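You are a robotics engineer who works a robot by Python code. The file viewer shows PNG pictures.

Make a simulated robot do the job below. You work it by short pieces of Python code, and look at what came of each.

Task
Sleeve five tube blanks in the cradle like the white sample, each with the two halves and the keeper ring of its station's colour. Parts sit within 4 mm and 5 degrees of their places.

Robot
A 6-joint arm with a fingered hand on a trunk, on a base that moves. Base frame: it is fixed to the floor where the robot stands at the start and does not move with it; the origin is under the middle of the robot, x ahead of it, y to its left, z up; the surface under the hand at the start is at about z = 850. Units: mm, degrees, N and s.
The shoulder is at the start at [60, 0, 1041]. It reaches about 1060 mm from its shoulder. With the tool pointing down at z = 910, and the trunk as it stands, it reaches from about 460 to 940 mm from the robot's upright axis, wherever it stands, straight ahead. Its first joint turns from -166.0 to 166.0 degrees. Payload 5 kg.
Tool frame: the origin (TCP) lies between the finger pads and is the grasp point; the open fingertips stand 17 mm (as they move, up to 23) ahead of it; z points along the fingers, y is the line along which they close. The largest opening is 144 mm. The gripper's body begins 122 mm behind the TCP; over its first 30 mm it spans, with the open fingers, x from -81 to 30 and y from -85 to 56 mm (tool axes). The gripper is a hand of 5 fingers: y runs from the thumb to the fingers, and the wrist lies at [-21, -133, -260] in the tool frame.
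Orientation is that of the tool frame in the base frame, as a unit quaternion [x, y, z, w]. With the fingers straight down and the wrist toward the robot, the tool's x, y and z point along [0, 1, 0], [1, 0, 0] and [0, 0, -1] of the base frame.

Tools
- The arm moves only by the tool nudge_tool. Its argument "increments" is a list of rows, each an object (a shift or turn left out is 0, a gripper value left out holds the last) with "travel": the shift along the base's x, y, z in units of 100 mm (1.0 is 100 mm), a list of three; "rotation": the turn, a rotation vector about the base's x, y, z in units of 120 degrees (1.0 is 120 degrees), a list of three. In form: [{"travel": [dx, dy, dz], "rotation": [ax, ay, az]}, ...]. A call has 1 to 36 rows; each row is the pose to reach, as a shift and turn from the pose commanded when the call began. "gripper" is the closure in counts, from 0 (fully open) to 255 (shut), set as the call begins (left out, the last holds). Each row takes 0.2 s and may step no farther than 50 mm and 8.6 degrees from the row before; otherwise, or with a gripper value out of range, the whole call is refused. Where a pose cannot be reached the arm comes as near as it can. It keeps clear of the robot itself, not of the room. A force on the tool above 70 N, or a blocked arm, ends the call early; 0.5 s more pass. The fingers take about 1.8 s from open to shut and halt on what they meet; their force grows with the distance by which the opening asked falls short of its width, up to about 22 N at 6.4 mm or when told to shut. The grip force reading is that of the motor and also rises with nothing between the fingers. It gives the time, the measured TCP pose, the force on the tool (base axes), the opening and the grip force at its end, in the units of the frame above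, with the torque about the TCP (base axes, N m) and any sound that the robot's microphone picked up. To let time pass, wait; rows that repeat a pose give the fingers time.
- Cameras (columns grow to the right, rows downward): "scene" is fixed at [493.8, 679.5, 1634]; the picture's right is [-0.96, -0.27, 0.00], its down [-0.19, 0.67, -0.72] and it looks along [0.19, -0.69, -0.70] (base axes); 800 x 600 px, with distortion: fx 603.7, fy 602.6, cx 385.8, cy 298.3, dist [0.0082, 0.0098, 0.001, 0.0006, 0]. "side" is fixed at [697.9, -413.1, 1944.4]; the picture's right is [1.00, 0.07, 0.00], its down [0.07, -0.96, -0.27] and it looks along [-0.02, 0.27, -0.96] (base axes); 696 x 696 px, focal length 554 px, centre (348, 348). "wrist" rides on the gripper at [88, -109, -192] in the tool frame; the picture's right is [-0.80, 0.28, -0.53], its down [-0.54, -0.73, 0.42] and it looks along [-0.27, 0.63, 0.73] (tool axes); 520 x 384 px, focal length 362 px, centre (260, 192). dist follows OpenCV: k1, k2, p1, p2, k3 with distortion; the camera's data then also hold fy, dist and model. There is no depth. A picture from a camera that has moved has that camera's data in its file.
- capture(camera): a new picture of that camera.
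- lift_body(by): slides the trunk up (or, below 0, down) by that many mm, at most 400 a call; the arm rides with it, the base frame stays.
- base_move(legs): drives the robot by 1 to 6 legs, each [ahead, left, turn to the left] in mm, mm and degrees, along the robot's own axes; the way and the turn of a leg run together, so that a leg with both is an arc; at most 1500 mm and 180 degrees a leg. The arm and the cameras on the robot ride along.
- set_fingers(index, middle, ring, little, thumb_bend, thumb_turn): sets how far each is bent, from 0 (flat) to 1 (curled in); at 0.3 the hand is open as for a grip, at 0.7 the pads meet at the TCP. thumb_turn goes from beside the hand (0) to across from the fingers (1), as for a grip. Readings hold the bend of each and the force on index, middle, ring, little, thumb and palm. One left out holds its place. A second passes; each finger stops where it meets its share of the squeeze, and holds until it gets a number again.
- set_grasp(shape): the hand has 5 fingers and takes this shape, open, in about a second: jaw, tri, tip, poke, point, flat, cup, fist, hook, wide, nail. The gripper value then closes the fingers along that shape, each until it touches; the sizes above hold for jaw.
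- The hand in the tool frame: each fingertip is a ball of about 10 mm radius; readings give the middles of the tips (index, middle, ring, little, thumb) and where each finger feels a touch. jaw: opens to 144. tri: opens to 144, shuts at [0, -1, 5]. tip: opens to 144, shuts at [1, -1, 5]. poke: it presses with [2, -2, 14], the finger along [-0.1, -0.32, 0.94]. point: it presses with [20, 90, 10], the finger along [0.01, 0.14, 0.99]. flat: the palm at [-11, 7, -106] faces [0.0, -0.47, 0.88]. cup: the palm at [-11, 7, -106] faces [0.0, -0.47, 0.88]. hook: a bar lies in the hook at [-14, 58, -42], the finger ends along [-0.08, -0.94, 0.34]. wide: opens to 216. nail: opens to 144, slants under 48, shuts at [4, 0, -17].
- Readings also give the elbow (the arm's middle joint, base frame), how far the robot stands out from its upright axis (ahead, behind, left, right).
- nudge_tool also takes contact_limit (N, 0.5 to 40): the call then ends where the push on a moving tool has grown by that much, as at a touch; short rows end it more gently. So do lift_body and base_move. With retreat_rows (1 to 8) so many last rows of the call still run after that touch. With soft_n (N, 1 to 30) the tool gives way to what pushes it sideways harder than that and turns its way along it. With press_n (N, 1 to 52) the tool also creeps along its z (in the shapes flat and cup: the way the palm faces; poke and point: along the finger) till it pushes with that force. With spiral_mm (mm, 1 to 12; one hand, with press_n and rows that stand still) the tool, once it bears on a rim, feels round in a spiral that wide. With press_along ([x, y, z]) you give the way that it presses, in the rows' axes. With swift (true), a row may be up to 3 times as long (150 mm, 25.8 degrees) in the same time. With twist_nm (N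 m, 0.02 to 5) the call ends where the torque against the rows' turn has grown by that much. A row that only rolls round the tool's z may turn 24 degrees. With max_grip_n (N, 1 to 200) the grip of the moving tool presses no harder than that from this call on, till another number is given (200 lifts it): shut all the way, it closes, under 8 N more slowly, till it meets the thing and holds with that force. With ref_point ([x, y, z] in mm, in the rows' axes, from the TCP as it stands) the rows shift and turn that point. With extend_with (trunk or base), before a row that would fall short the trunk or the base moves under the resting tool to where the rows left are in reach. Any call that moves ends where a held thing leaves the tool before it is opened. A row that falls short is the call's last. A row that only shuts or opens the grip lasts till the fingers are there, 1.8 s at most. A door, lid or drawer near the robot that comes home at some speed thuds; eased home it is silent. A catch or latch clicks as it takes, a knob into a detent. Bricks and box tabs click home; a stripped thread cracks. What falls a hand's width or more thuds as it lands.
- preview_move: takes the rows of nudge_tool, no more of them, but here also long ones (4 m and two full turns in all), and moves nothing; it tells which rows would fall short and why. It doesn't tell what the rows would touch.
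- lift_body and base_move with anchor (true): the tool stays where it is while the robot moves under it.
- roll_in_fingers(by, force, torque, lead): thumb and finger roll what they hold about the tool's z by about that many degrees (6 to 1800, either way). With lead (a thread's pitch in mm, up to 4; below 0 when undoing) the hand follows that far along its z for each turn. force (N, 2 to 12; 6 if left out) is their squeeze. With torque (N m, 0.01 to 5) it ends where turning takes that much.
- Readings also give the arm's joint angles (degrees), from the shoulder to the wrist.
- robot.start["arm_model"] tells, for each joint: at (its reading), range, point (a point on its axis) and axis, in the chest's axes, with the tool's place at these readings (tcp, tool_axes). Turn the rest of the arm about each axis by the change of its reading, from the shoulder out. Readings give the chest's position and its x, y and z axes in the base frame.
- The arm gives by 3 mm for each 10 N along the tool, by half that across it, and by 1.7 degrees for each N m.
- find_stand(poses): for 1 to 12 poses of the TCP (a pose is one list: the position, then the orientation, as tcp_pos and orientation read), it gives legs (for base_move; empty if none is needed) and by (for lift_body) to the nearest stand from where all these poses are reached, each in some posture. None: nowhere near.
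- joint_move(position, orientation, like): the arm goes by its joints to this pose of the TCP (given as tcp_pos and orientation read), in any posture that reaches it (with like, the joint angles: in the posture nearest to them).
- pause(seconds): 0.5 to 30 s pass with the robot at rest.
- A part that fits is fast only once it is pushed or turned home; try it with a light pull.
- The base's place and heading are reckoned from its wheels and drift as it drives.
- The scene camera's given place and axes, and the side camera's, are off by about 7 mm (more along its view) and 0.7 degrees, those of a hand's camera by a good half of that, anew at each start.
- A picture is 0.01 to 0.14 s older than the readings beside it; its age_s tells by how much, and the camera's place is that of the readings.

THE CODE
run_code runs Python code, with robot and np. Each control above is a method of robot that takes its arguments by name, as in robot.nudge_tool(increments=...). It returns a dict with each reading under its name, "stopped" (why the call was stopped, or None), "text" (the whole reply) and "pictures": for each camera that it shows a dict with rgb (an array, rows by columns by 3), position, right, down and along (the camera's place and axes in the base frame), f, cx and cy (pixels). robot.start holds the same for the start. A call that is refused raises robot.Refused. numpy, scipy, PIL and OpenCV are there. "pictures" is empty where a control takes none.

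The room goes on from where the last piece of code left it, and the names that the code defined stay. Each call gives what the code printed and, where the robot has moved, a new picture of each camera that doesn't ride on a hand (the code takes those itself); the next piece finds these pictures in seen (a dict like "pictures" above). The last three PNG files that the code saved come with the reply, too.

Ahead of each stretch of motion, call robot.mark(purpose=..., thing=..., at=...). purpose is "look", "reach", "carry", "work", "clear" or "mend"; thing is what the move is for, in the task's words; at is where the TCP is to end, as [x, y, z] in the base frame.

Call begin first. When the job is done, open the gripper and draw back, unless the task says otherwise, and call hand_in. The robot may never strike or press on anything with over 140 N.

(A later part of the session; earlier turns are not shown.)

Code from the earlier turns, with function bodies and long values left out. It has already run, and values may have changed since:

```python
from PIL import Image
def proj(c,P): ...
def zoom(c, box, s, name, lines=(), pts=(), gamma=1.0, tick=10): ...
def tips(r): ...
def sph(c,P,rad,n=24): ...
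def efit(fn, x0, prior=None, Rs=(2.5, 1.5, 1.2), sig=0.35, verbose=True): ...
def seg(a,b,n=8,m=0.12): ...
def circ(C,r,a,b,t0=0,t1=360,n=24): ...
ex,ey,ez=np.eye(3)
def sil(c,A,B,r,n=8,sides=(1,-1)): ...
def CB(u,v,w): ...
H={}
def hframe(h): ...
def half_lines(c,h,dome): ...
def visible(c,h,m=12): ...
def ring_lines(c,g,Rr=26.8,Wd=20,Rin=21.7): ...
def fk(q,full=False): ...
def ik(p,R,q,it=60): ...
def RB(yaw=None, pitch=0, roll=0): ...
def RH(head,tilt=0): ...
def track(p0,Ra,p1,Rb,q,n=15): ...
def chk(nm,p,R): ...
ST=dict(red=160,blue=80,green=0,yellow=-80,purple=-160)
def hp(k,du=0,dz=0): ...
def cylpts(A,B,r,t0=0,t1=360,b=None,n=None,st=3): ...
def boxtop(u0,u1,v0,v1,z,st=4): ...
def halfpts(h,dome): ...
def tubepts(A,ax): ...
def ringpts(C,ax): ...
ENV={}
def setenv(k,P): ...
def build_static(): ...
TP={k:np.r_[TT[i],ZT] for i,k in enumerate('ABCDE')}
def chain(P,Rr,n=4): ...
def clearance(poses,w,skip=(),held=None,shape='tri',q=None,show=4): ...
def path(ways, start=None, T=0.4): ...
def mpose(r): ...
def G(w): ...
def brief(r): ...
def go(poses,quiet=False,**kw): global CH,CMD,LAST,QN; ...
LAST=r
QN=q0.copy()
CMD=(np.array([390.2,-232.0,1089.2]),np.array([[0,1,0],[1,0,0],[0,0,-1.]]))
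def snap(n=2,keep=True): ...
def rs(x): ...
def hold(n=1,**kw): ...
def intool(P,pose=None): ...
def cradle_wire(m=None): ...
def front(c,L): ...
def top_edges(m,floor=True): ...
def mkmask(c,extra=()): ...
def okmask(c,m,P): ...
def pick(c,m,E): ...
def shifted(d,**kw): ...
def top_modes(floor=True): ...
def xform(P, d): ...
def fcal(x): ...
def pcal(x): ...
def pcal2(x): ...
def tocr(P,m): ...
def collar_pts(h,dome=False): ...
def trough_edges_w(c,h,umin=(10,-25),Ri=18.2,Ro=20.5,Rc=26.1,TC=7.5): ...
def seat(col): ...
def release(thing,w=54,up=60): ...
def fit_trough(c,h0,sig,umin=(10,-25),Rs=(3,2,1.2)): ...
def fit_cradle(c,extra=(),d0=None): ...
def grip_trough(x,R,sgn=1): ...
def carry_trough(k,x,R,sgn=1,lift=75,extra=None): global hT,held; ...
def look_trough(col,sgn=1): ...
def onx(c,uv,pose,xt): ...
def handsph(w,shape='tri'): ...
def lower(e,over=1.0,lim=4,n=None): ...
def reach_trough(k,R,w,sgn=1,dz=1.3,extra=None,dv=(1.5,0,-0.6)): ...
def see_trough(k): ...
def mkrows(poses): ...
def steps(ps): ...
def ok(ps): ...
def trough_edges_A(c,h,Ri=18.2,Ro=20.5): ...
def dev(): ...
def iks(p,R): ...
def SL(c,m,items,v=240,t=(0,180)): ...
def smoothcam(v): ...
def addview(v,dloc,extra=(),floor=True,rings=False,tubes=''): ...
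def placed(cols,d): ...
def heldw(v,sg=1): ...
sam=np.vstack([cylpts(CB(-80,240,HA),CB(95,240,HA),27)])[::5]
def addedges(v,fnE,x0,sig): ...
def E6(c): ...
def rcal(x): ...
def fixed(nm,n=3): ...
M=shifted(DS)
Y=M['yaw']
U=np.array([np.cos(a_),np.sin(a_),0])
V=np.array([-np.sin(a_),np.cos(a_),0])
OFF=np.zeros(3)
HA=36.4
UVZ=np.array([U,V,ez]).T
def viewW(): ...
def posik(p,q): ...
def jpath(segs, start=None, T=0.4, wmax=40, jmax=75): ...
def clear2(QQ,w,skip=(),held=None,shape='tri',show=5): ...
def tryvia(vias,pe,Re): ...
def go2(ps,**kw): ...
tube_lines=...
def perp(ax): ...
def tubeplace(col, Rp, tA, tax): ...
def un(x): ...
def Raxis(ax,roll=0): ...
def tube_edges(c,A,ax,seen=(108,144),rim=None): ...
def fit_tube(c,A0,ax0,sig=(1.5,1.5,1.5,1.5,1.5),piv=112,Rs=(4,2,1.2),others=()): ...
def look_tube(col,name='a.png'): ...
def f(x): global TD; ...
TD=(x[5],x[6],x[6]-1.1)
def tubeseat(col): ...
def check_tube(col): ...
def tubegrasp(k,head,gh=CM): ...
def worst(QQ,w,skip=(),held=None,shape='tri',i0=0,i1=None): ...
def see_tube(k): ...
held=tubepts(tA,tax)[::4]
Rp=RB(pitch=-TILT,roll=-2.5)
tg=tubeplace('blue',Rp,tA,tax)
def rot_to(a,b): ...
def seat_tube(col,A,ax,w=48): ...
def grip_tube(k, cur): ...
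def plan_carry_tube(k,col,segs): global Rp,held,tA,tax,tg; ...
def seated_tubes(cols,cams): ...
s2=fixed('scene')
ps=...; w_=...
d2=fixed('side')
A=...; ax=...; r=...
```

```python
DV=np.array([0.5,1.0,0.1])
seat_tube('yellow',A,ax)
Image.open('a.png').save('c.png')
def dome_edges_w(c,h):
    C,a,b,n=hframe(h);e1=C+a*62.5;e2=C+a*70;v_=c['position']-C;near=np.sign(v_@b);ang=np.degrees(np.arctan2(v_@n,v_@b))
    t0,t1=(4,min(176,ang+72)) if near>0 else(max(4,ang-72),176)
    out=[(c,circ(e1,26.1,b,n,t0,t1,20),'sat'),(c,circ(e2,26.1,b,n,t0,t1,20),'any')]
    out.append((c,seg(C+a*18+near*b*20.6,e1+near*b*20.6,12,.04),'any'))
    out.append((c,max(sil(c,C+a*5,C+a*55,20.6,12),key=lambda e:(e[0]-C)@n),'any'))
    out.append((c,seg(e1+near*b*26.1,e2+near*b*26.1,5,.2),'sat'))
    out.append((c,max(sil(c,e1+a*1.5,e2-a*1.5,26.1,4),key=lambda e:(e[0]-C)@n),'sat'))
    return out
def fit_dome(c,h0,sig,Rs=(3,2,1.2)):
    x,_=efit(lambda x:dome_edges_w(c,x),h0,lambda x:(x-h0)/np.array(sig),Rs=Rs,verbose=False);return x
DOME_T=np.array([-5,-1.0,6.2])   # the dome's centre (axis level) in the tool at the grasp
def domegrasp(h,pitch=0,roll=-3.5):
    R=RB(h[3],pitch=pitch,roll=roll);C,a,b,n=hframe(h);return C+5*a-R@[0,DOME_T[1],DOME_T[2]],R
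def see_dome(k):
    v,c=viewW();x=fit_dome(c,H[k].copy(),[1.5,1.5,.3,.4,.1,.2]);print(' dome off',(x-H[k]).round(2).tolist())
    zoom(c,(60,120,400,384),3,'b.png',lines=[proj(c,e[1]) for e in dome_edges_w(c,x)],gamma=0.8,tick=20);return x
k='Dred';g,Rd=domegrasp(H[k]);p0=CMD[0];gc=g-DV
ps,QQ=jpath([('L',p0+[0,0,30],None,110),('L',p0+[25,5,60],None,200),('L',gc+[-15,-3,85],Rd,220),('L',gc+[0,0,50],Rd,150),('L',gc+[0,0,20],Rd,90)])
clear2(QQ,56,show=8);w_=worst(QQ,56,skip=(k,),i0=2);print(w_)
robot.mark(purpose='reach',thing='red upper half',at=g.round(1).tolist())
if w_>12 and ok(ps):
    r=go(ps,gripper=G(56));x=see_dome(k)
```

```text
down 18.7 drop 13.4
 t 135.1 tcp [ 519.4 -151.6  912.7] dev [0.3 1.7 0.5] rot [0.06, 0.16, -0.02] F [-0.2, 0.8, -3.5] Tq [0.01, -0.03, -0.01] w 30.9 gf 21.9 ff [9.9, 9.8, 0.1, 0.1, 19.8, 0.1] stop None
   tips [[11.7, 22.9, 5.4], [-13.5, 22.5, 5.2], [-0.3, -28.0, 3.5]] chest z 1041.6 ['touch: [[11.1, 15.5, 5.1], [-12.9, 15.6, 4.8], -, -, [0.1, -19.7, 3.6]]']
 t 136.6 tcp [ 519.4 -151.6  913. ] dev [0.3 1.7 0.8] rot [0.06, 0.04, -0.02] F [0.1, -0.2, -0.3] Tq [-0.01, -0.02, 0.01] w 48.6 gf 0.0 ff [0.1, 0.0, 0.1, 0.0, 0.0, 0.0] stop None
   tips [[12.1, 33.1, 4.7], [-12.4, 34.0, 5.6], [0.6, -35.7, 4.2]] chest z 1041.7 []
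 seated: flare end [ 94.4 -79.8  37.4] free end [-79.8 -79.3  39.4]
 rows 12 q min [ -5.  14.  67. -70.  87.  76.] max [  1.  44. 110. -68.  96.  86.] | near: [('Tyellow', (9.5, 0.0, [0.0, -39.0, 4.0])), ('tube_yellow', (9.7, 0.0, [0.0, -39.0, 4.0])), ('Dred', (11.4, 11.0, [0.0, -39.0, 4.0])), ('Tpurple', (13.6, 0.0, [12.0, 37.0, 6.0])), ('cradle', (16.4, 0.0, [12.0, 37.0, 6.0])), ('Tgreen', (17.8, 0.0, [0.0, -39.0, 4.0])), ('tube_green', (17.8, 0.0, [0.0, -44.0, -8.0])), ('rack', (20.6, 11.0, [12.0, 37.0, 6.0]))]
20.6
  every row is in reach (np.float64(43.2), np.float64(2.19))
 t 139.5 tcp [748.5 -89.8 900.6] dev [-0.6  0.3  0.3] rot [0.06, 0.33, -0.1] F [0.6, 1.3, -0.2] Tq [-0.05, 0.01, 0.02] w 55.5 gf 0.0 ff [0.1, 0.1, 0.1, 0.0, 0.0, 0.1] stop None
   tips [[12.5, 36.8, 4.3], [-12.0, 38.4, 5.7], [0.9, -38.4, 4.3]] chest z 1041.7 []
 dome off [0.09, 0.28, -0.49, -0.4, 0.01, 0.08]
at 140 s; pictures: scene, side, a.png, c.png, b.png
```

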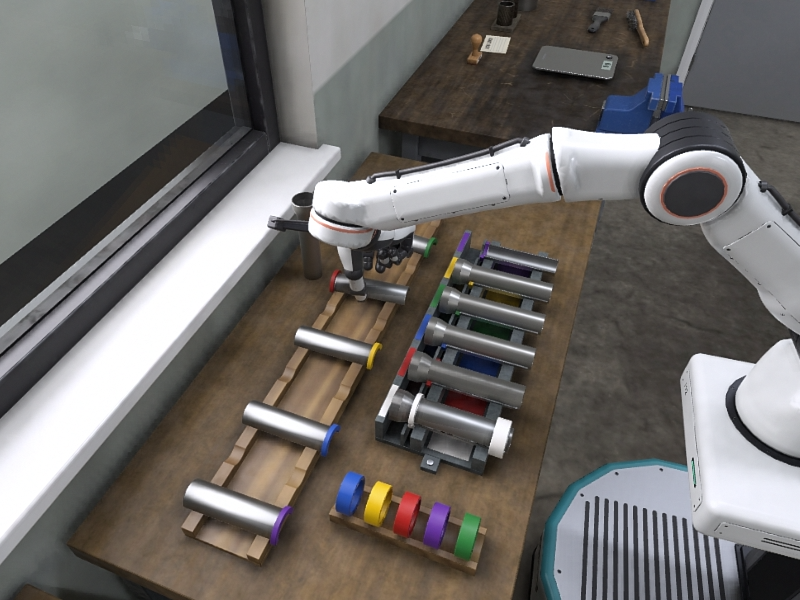

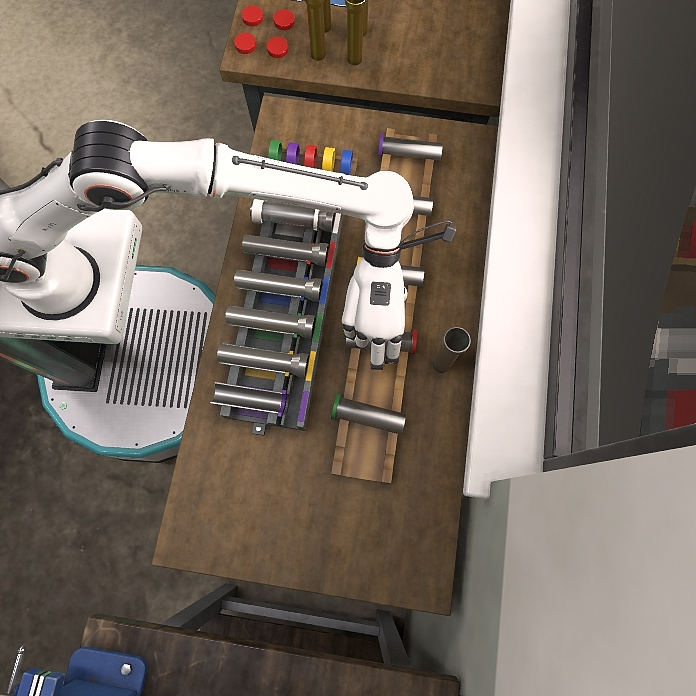

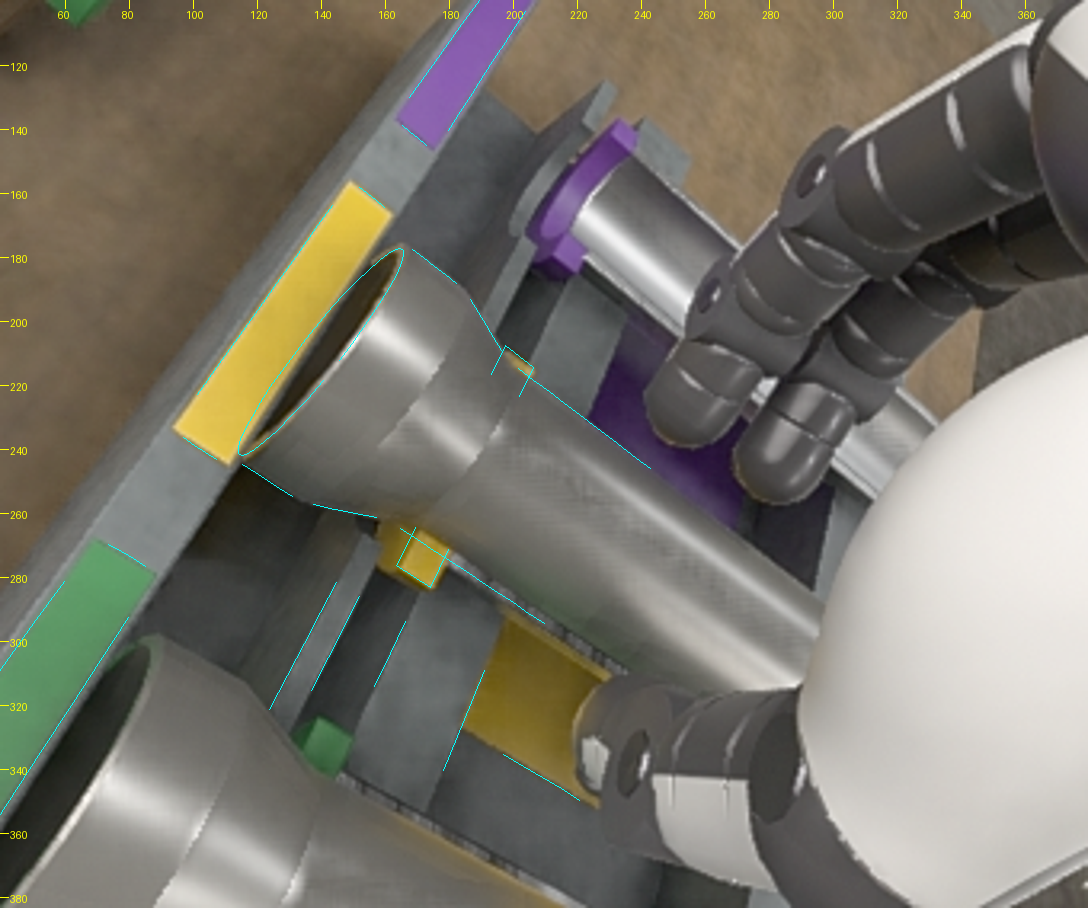

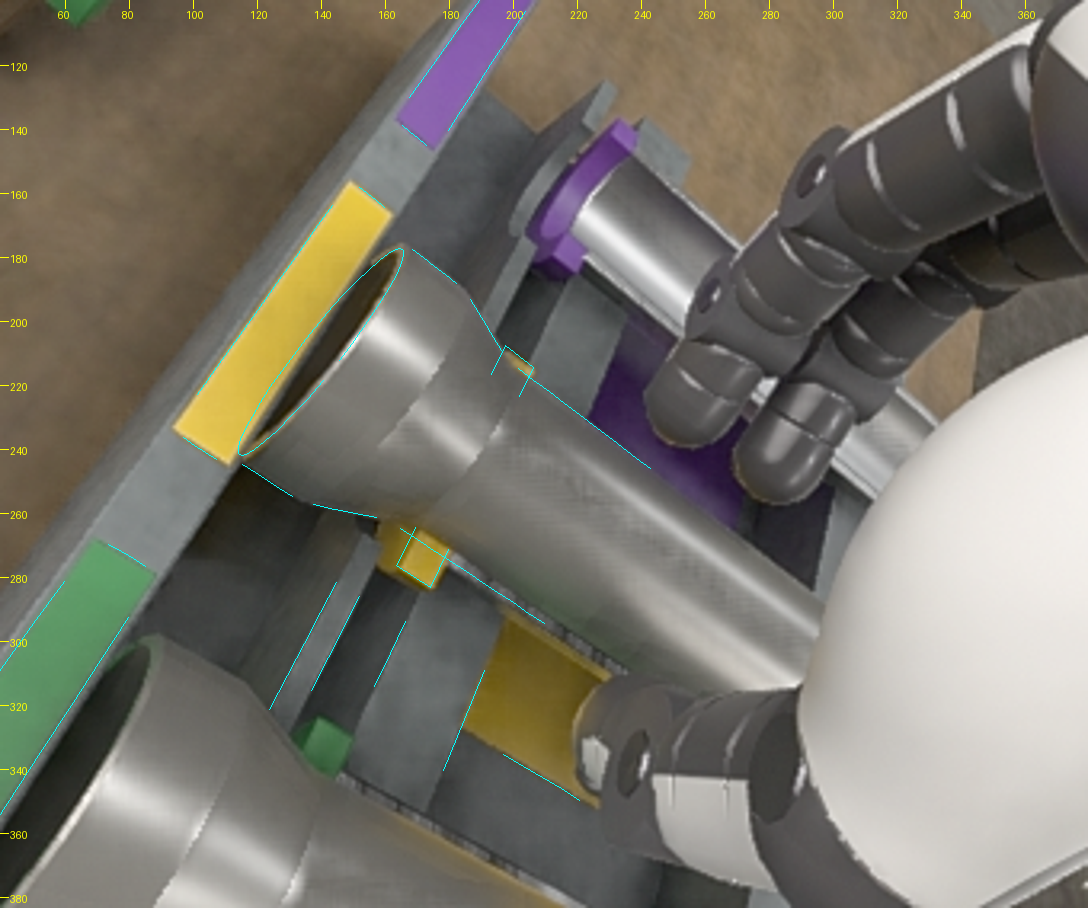

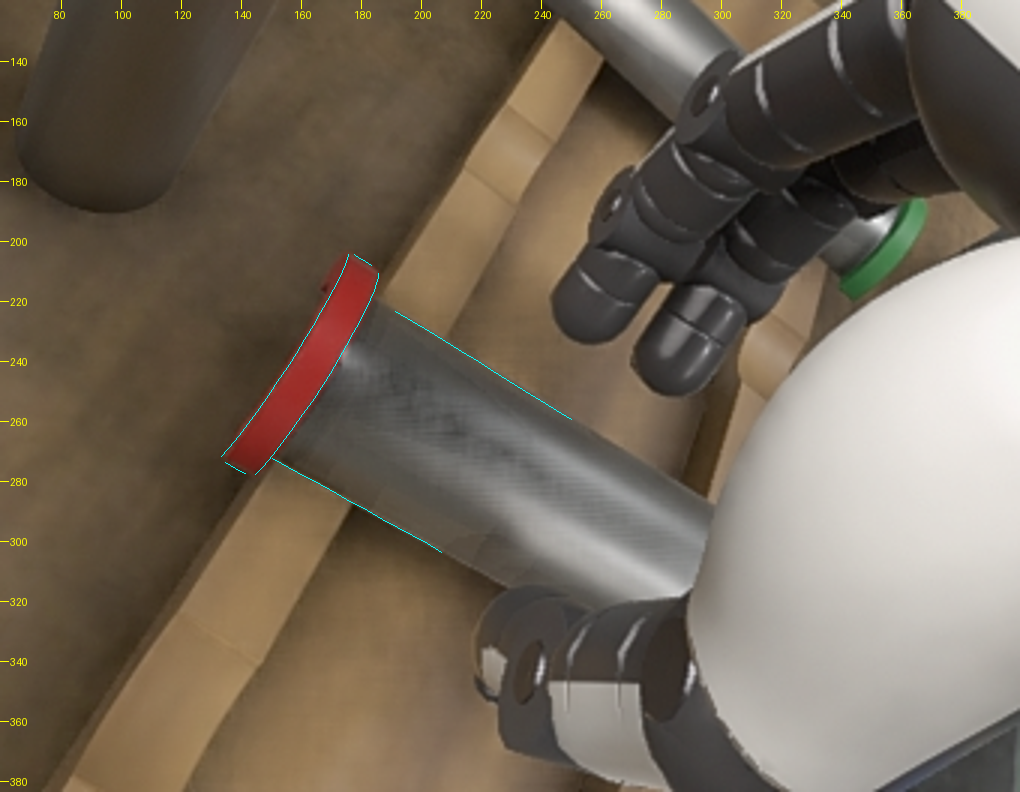

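```python
DOME_T=np.array([-5,-1.0,5.4])
def updv(w=0.35):
    global DV
    DV=(1-w)*DV+w*(mpose(LAST)[0]-CMD[0])
def grip_dome(x,pitch=0):
    updv();g,R=domegrasp(x,pitch)
    r=go(path([(g-DV,R,60)],T=0.2));updv()
    r=hold(gripper=255,max_grip_n=12);return r
def plan_carry_dome(k,x,pitch,mid=lambda p0,t:[],lift=70):
    global held,hT,hR,tg,Rp
    col=k[1:];p,R=CMD[0]+DV,CMD[1]
    held=intool(halfpts(x,True),(p,R))[::3];hT=intool(x[:3],(p,R));hR=R.T@np.array(hframe(x)[1:]).T;setenv(k,None)
    Rp=UVZ@hR.T;tg=seat(col)[:3]-Rp@hT;t=tg-DV;p0=CMD[0];d=t-p0;d[2]=0;d/=np.linalg.norm(d)
    ps,QQ=jpath([('L',p0+[0,0,22],None,70),('L',p0+[0,0,lift]+12*d,None,160)]+mid(p0,t)+[('L',t+[0,0,62]-8*d,Rp,210),('L',t+[0,0,38],Rp,120),('L',t+[0,0,16],Rp,70)],wmax=38,jmax=95)
    clear2(QQ,40,held=held,show=8);w_=worst(QQ,40,held=held,i0=3,i1=-4);print(' worst',w_)
    robot.mark(purpose='carry',thing=col+' upper half',at=tg.round(1).tolist());return ps,w_
def look_dome(col):
    v,c=viewW();p,R=mpose(LAST)
    d,L=fit_cradle(c,[held@R.T+p,sam]+[tubepts(*tubeseat(k_))[::7] for k_ in ST if 'tube_'+k_ in ENV or k_=='red']+placed(list(ST),OFF),np.zeros(4));m=shifted(d)
    h0=np.r_[p+R@hT,Y,0,0];x=fit_dome(c,h0,[2,1,.7,1,1,1.5])
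    C,a,b,n=hframe(x);cc=tocr(C+66.25*a,m);mid=tocr(C,m)
    print(' cradle off',d.round(2).tolist(),'in tool',intool(C).round(1).tolist(),'collar',cc.round(1).tolist(),'mid',mid.round(1).tolist(),'ypr',(x[3:]-[m['yaw'],0,0]).round(2).tolist())
    zoom(c,(40,100,380,384),3.2,'a.png',lines=L+[proj(c,e[1]) for e in dome_edges_w(c,x)],gamma=0.8,tick=20)
    h2=np.r_[CB(*mid),x[3]-d[3],x[4:]];s2=fixed('scene',2);d2=fixed('side',2)
    u=proj(s2,h2[:3])[0];zoom(s2,(u[0]-75,u[1]-45,u[0]+75,u[1]+45),7,'b.png',lines=half_lines(s2,h2,True),gamma=.8)
    u=proj(d2,h2[:3])[0];zoom(d2,(u[0]-55,u[1]-30,u[0]+55,u[1]+30),9,'c.png',lines=half_lines(d2,h2,True),gamma=.8)
    return np.array([59.7-cc[0],ST[col]-mid[1],HA-mid[2]]),x[3:]-[m['yaw'],0,0]
r=grip_dome(x)
ps,w_=plan_carry_dome('Dred',x,0,lift=80)
if w_>12 and r['finger forces'][4]>4 and ok(ps):
    r=go(ps)
    if not r['stopped']: e,ypr=look_dome('red');print(e)
```

```text
t 140.5 tcp [749.8 -88.2 879.1] dev [0.2 1.5 0.1] rot [-0.05, 0.44, 0.18] F [-0.4, 0.5, 0.3] Tq [0.04, -0.01, 0.0] w 55.5 gf 0.1 ff [0.0, 0.1, 0.0, 0.0, 0.0, 0.0] stop None
   tips [[12.5, 36.8, 4.3], [-12.0, 38.4, 5.7], [0.9, -38.4, 4.3]] chest z 1040.4 []
 t 141.8 tcp [750.  -88.3 878.8] dev [ 0.4  1.4 -0.2] rot [0.07, 0.33, 0.29] F [0.3, -0.3, -0.5] Tq [-0.02, 0.03, 0.02] w 39.5 gf 10.6 ff [1.4, 0.0, 0.0, 0.1, 1.0, 0.0] stop None
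   tips [[12.9, 26.8, 5.9], [-11.6, 28.7, 5.7], [-0.2, -34.0, 4.6]] chest z 1040.3 ['touch: [[12.0, 18.7, 5.7], -, -, -, [-0.2, -24.3, 2.7]]']
 rows 15 q min [-28.  17.  67. -70.  91.  77.] max [ -5.  45. 104. -64. 105. 104.] | near: [('held-rack', (3.6, 0.0)), ('tubeB', (5.6, 14.0, [0.0, -31.0, 4.0])), ('Tred', (7.7, 14.0, [0.0, -31.0, 4.0])), ('held-tubeB', (7.7, 14.0)), ('rack', (10.5, 0.0, [12.0, 29.0, 6.0])), ('held-Tred', (15.9, 14.0)), ('tube_blue', (16.2, 14.0, [-12.0, 51.0, -9.0])), ('table', (16.7, 0.0, [0.0, -31.0, 4.0]))]
 worst 28.2
at 142 s; pictures: scene, side
```

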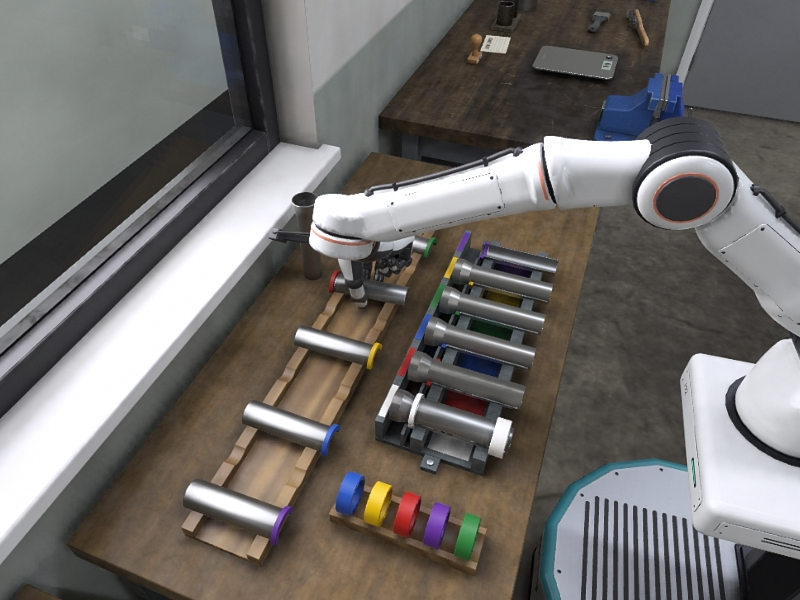

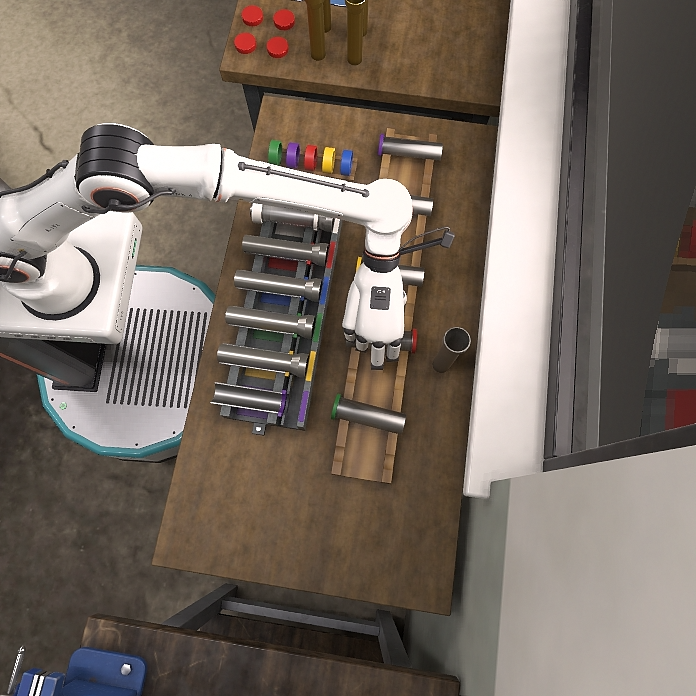

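```python
def firm(th):
    for _ in range(2):
        if LAST['finger forces'][4]>=th: break
        hold(2,gripper=255)
    return LAST['finger forces'][4]>=th
if firm(7) and ok(ps):
    r=go(ps)
    if not r['stopped']: e,ypr=look_dome('red');print(e)
```

```text
t 142.7 tcp [750.1 -88.1 878.6] dev [ 0.5  1.6 -0.4] rot [-0.05, 0.21, 0.3] F [0.7, 0.5, -0.4] Tq [-0.01, 0.02, 0.02] w 36.2 gf 12.4 ff [6.1, 4.1, 0.0, 0.1, 10.4, 0.0] stop None
   tips [[13.4, 26.2, 5.8], [-12.9, 27.1, 4.9], [0.1, -32.6, 4.3]] chest z 1040.3 ['touch: [[11.9, 17.8, 5.1], [-13.2, 19.1, 6.4], -, -, [0.4, -22.8, 3.4]]']
  every row is in reach (np.float64(39.9), np.float64(0.68))
 t 146.6 tcp [529.7  91.5 918.7] dev [ 0.7  2.2 -0.5] rot [-0.09, 0.19, 0.0] F [0.6, 0.3, -2.2] Tq [-0.03, 0.03, 0.01] w 35.9 gf 11.7 ff [6.2, 4.0, 0.0, 0.1, 10.4, 0.0] stop None
   tips [[13.4, 26.2, 5.8], [-12.9, 27.1, 4.9], [0.1, -32.6, 4.3]] chest z 1041.1 ['touch: [[13.0, 18.3, 6.0], [-13.5, 18.8, 6.0], -, -, [-0.7, -22.8, 2.5]]']
 cradle off [-0.76, 0.25, -0.31, -0.05] in tool [-5.0, -2.4, 2.2] collar [60.8, 163.8, 54.6] mid [-5.4, 163.0, 55.2] ypr [0.68, 0.54, 0.93]
[ -1.1  -3.  -18.8]
at 147 s; pictures: scene, side, a.png, b.png, c.png
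```

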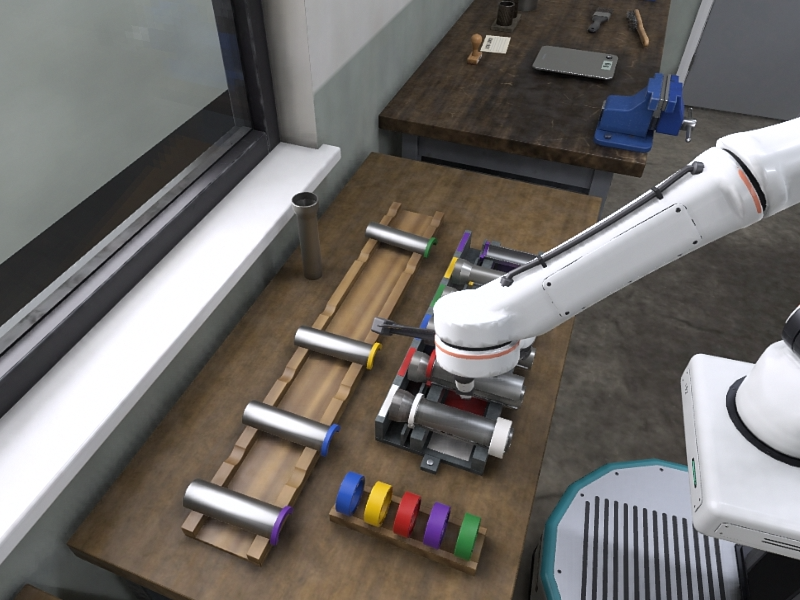

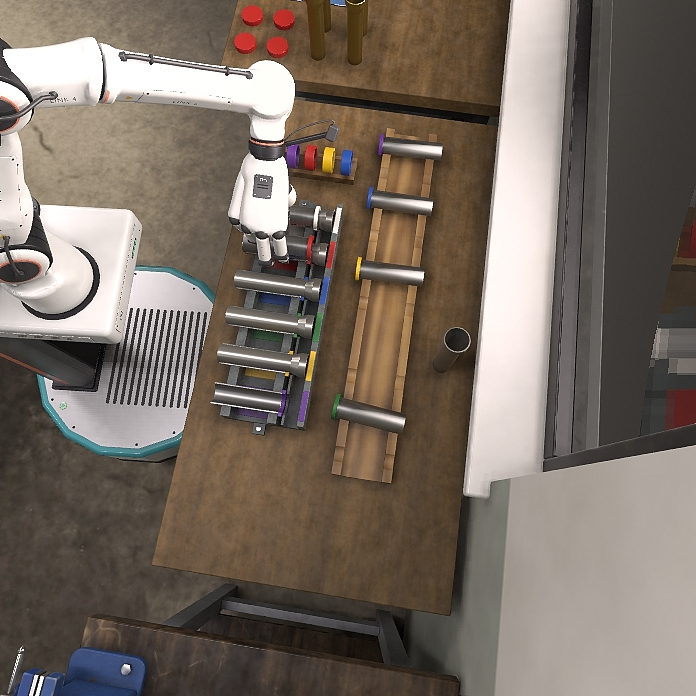

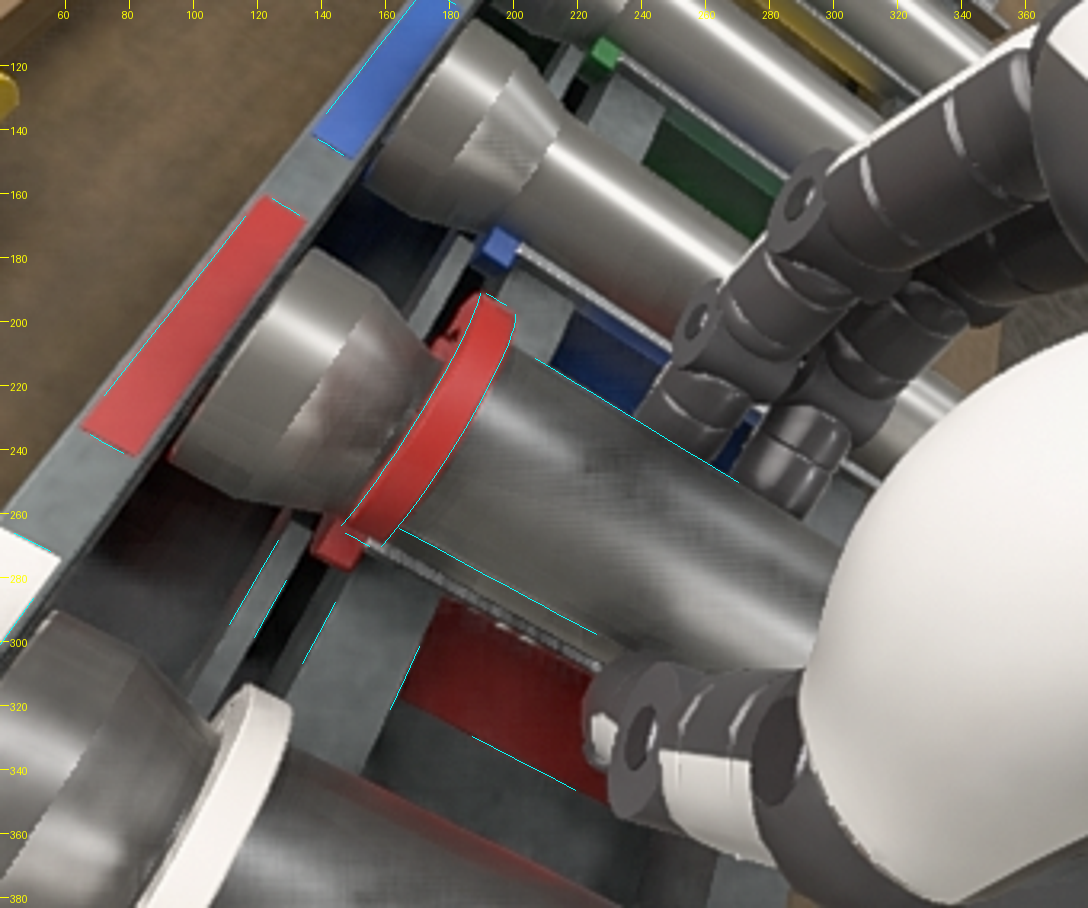

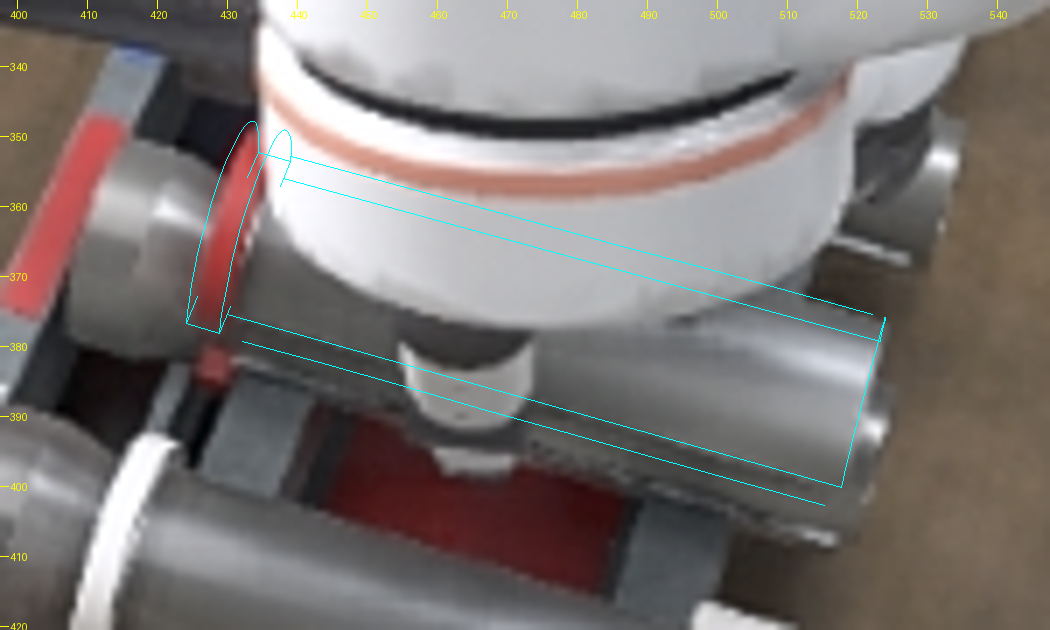

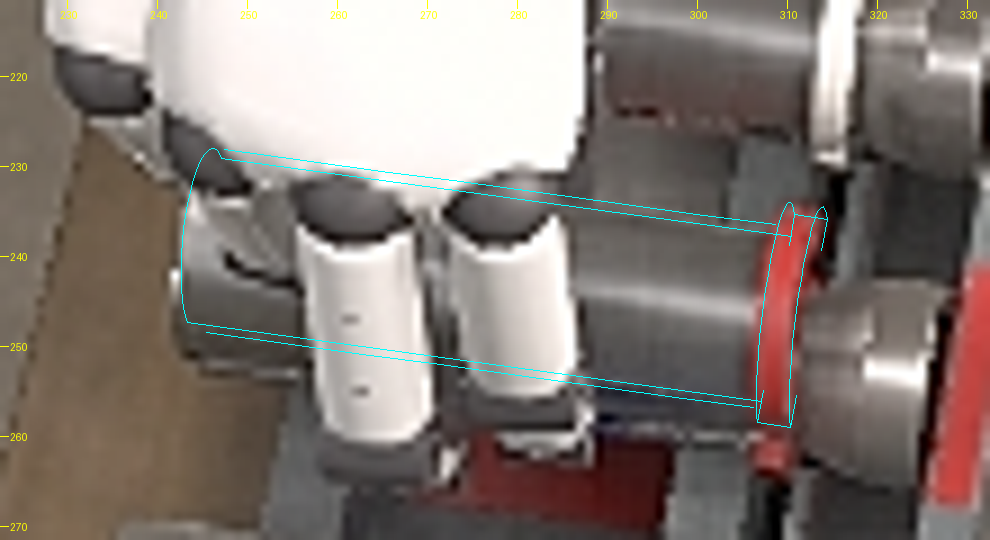

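```python
import inspect
print('CMD',CMD[0].round(1),'tg',tg.round(1),'DV',DV.round(2))
robot.mark(purpose='carry',thing='red upper half',at=(CMD[0]+DV-0.9*U-2.2*V+[0,0,-17.5]).round(1).tolist())
r=lower([-0.9,-2.2,-17.5],over=0.5,lim=4)
print(r['text'][:900])
e,ypr=look_dome('red');print(e)
```

```text
CMD [529.   89.3 919.2] tg [529.1  90.3 903.3] DV [0.1 1.  0.1]
 t 148.5 tcp [530.1  89.4 902.8] dev [2.2 2.3 1.6] rot [-0.09, 0.19, 0.0] F [-1.1, 1.5, -0.2] Tq [0.01, 0.01, 0.0] w 35.9 gf 12.1 ff [5.5, 3.8, 0.0, 0.0, 10.7, 0.0] stop stopped in row 5: the force on the tool changed by as much as was asked; the commanded pose now lies on the row's line, as far along as the tool got
   tips [[13.4, 26.2, 5.8], [-13.5, 26.1, 4.9], [0.6, -31.1, 3.7]] chest z 1041.1 ['touch: [[12.8, 17.6, 7.0], [-13.1, 19.0, 6.6], -, -, [-0.3, -23.1, 3.1]]']
   tcp in cradle [-0.41, 158.82, 41.29]
time_s: 148.5
tcp_pos: [530.1, 89.4, 902.8]
orientation: [0.998, -0.047, -0.003, 0.032]
force: [-1.1, 1.5, -0.2]
torque: [0.01, 0.01, 0.0]
width: 35.9
gripper_force: 12.1
shape: tri
bend: [0.61, 0.61, 1.0, 1.0, 0.59, 1.0]
finger forces: [5.5, 3.8, 0.0, 0.0, 10.7, 0.0]
fingertips: [[13.4, 26.2, 5.8], [-13.5, 26.1, 4.9], [-35.7, -5.5, -92.9], [-52.9, -7.5, -100.2], [0.6, -31.1, 3.7]]
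touch: [[12.8, 17.6, 7.0], [-13.1, 19.0, 6.6], -, -, [-0.3, -23.1, 3.1]]
joint angles: [-27.3, 20.6, 0.0, 104.4, -63.5, 98.0, 105.8]
elbow: [201.8, 73.5, 1355.7]
joints allow a turn about the tool's z of: [110.0, -90.0]
trunk travel left (down, up): [-450.0, 140.0]
robot x, y, heading: [-2.5, -0.2, 0.2]
stands out: [648.0, 319.0, 319.0, 319.0]
chest position: [1.0, -0.2, 1041.1]
chest axes: [[1.0, 0.0, -0.0009], [0.0, 1.0, -0.001], [0.0009, 0.001, 1.0]]
stopped in row 5: the force on the tool changed by as muc
 cradle off [-0.74, 0.22, -0.23, -0.09] in tool [-5.7, -0.0, 5.6] collar [60.6, 158.8, 35.9] mid [-5.7, 158.3, 36.0] ypr [0.4, 0.09, -2.2]
[-0.9  1.7  0.4]
at 148 s; pictures: scene, side, a.png, b.png, c.png
```

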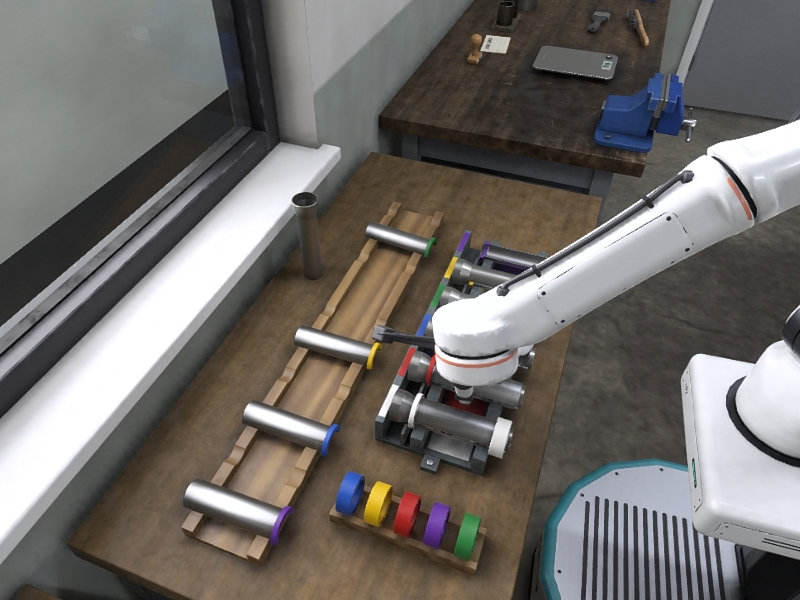

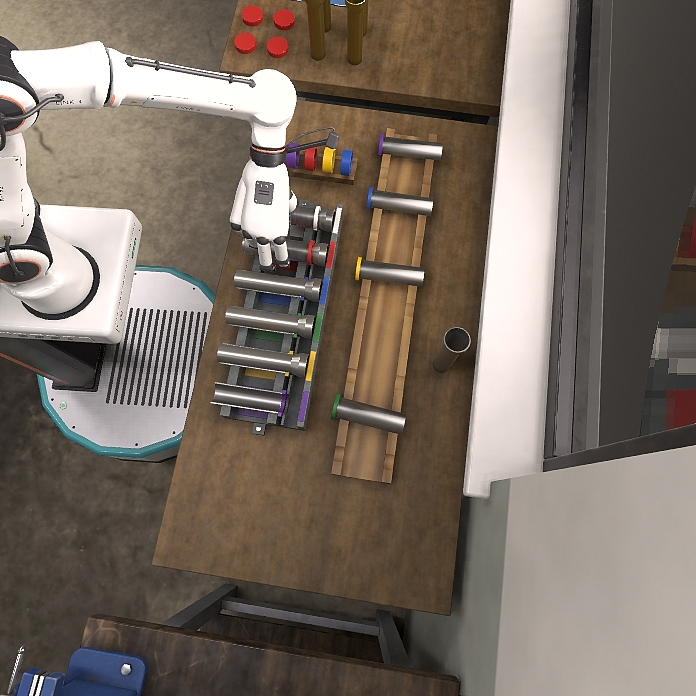

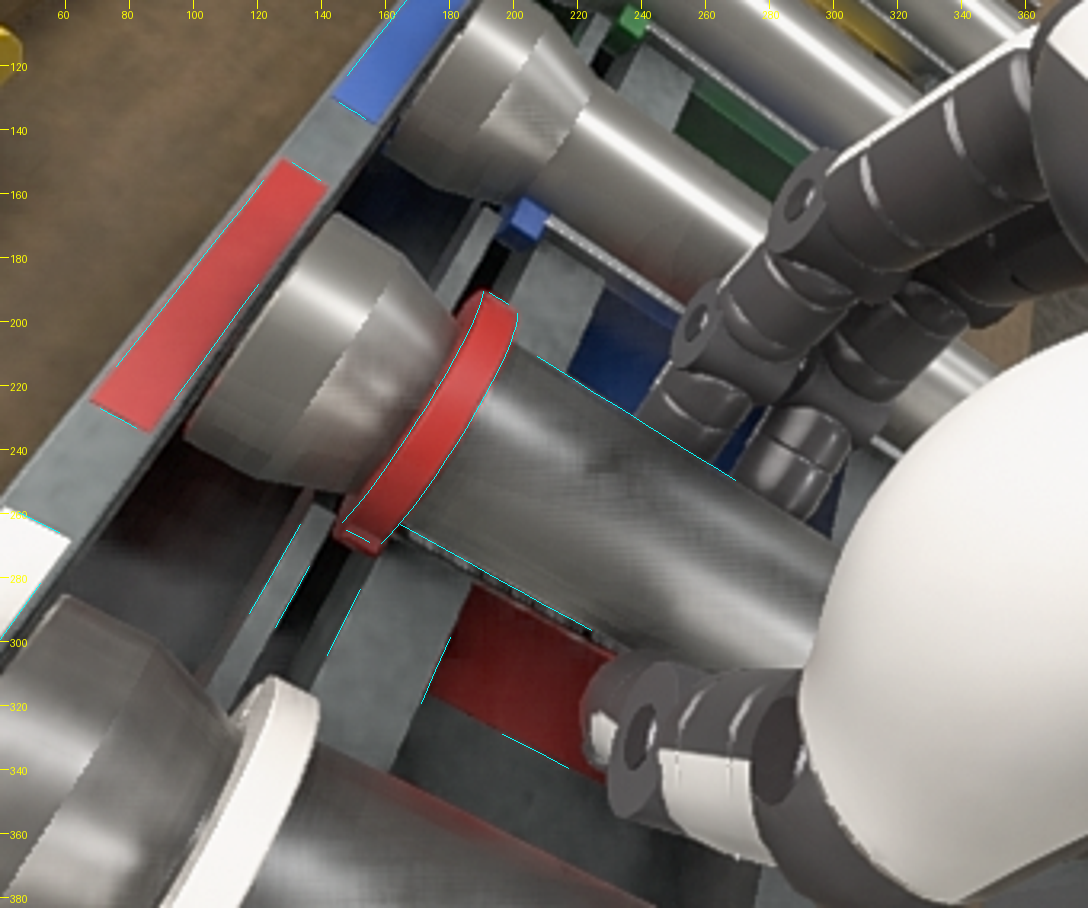

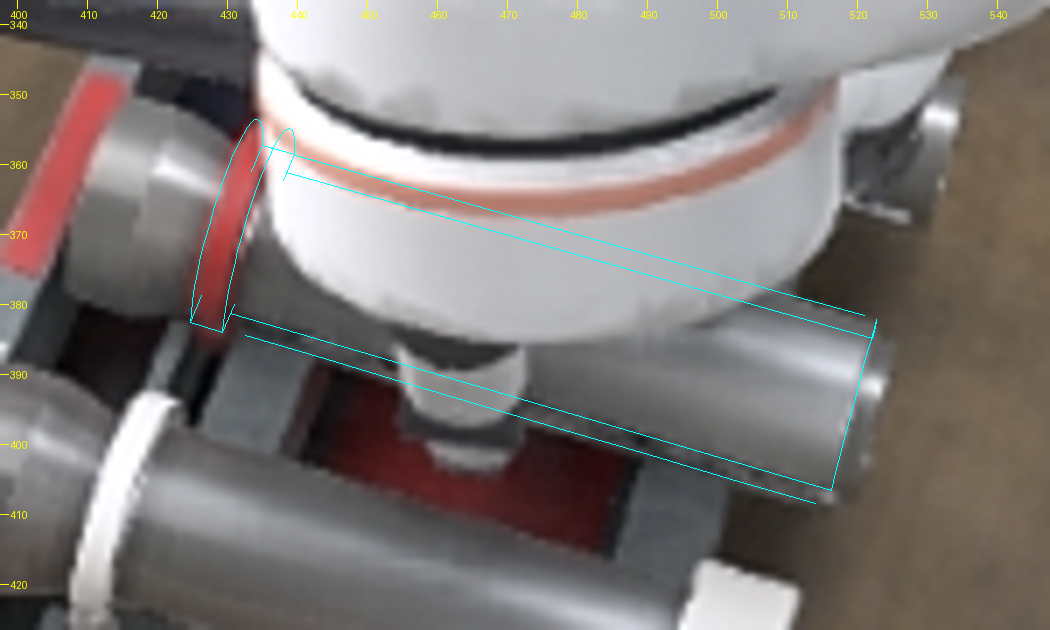

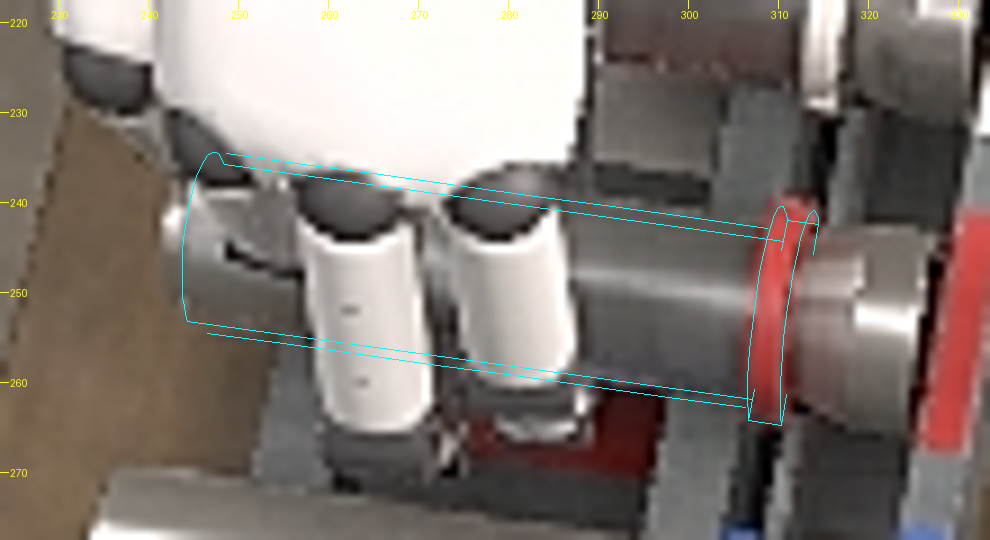

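```python
r=release('red upper half',w=50)
e,ypr=look_dome('red');print(e)
setenv('Dred',halfpts(seat('red'),True))
print(list(ENV))
print(DOME_T, {k:np.round(v,1).tolist() for k,v in H.items() if k[0]=='D'})
```

```text
t 150.0 tcp [530.1  89.  902.7] dev [ 0.  -0.4 -0.1] rot [0.0, 0.0, 0.0] F [0.3, -0.2, -0.3] Tq [-0.01, -0.01, 0.01] w 50.4 gf 0.2 ff [0.0, 0.0, 0.0, 0.0, 0.0, 0.0] stop None
   tips [[12.7, 35.2, 6.5], [-13.0, 35.2, 4.7], [0.3, -36.7, 3.8]] chest z 1041.2 []
 cradle off [-0.73, 0.2, -0.23, -0.09] in tool [-5.8, -0.2, 5.7] collar [60.6, 159.0, 35.8] mid [-5.7, 158.2, 35.8] ypr [0.74, -0.02, -12.12]
[-0.9  1.8  0.6]
['table', 'cradle', 'rack', 'wall', 'sample', 'Dpurple', 'Dblue', 'Dyellow', 'Dgreen', 'tubeC', 'Rgreen', 'Rpurple', 'Rred', 'Ryellow', 'Rblue', 'Tyellow', 'Tpurple', 'Tgreen', 'Tred', 'Tblue', 'next', 'tubeB', 'tube_blue', 'tube_green', 'tube_yellow', 'Dred']
[-5.  -1.   5.4] {'Dpurple': [790.7, 365.2, 874.4, 175.9, 0.0, 0.0], 'Dblue': [772.4, 226.5, 874.1, 174.2, 0.0, 0.0], 'Dyellow': [757.1, 59.2, 874.0, 175.5, 0.0, 0.0], 'Dred': [744.6, -88.4, 874.2, -0.5, 0.0, 0.0], 'Dgreen': [728.7, -243.1, 874.1, 168.6, 0.0, 0.0]}
at 151 s; pictures: scene, side, a.png, b.png, c.png
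```

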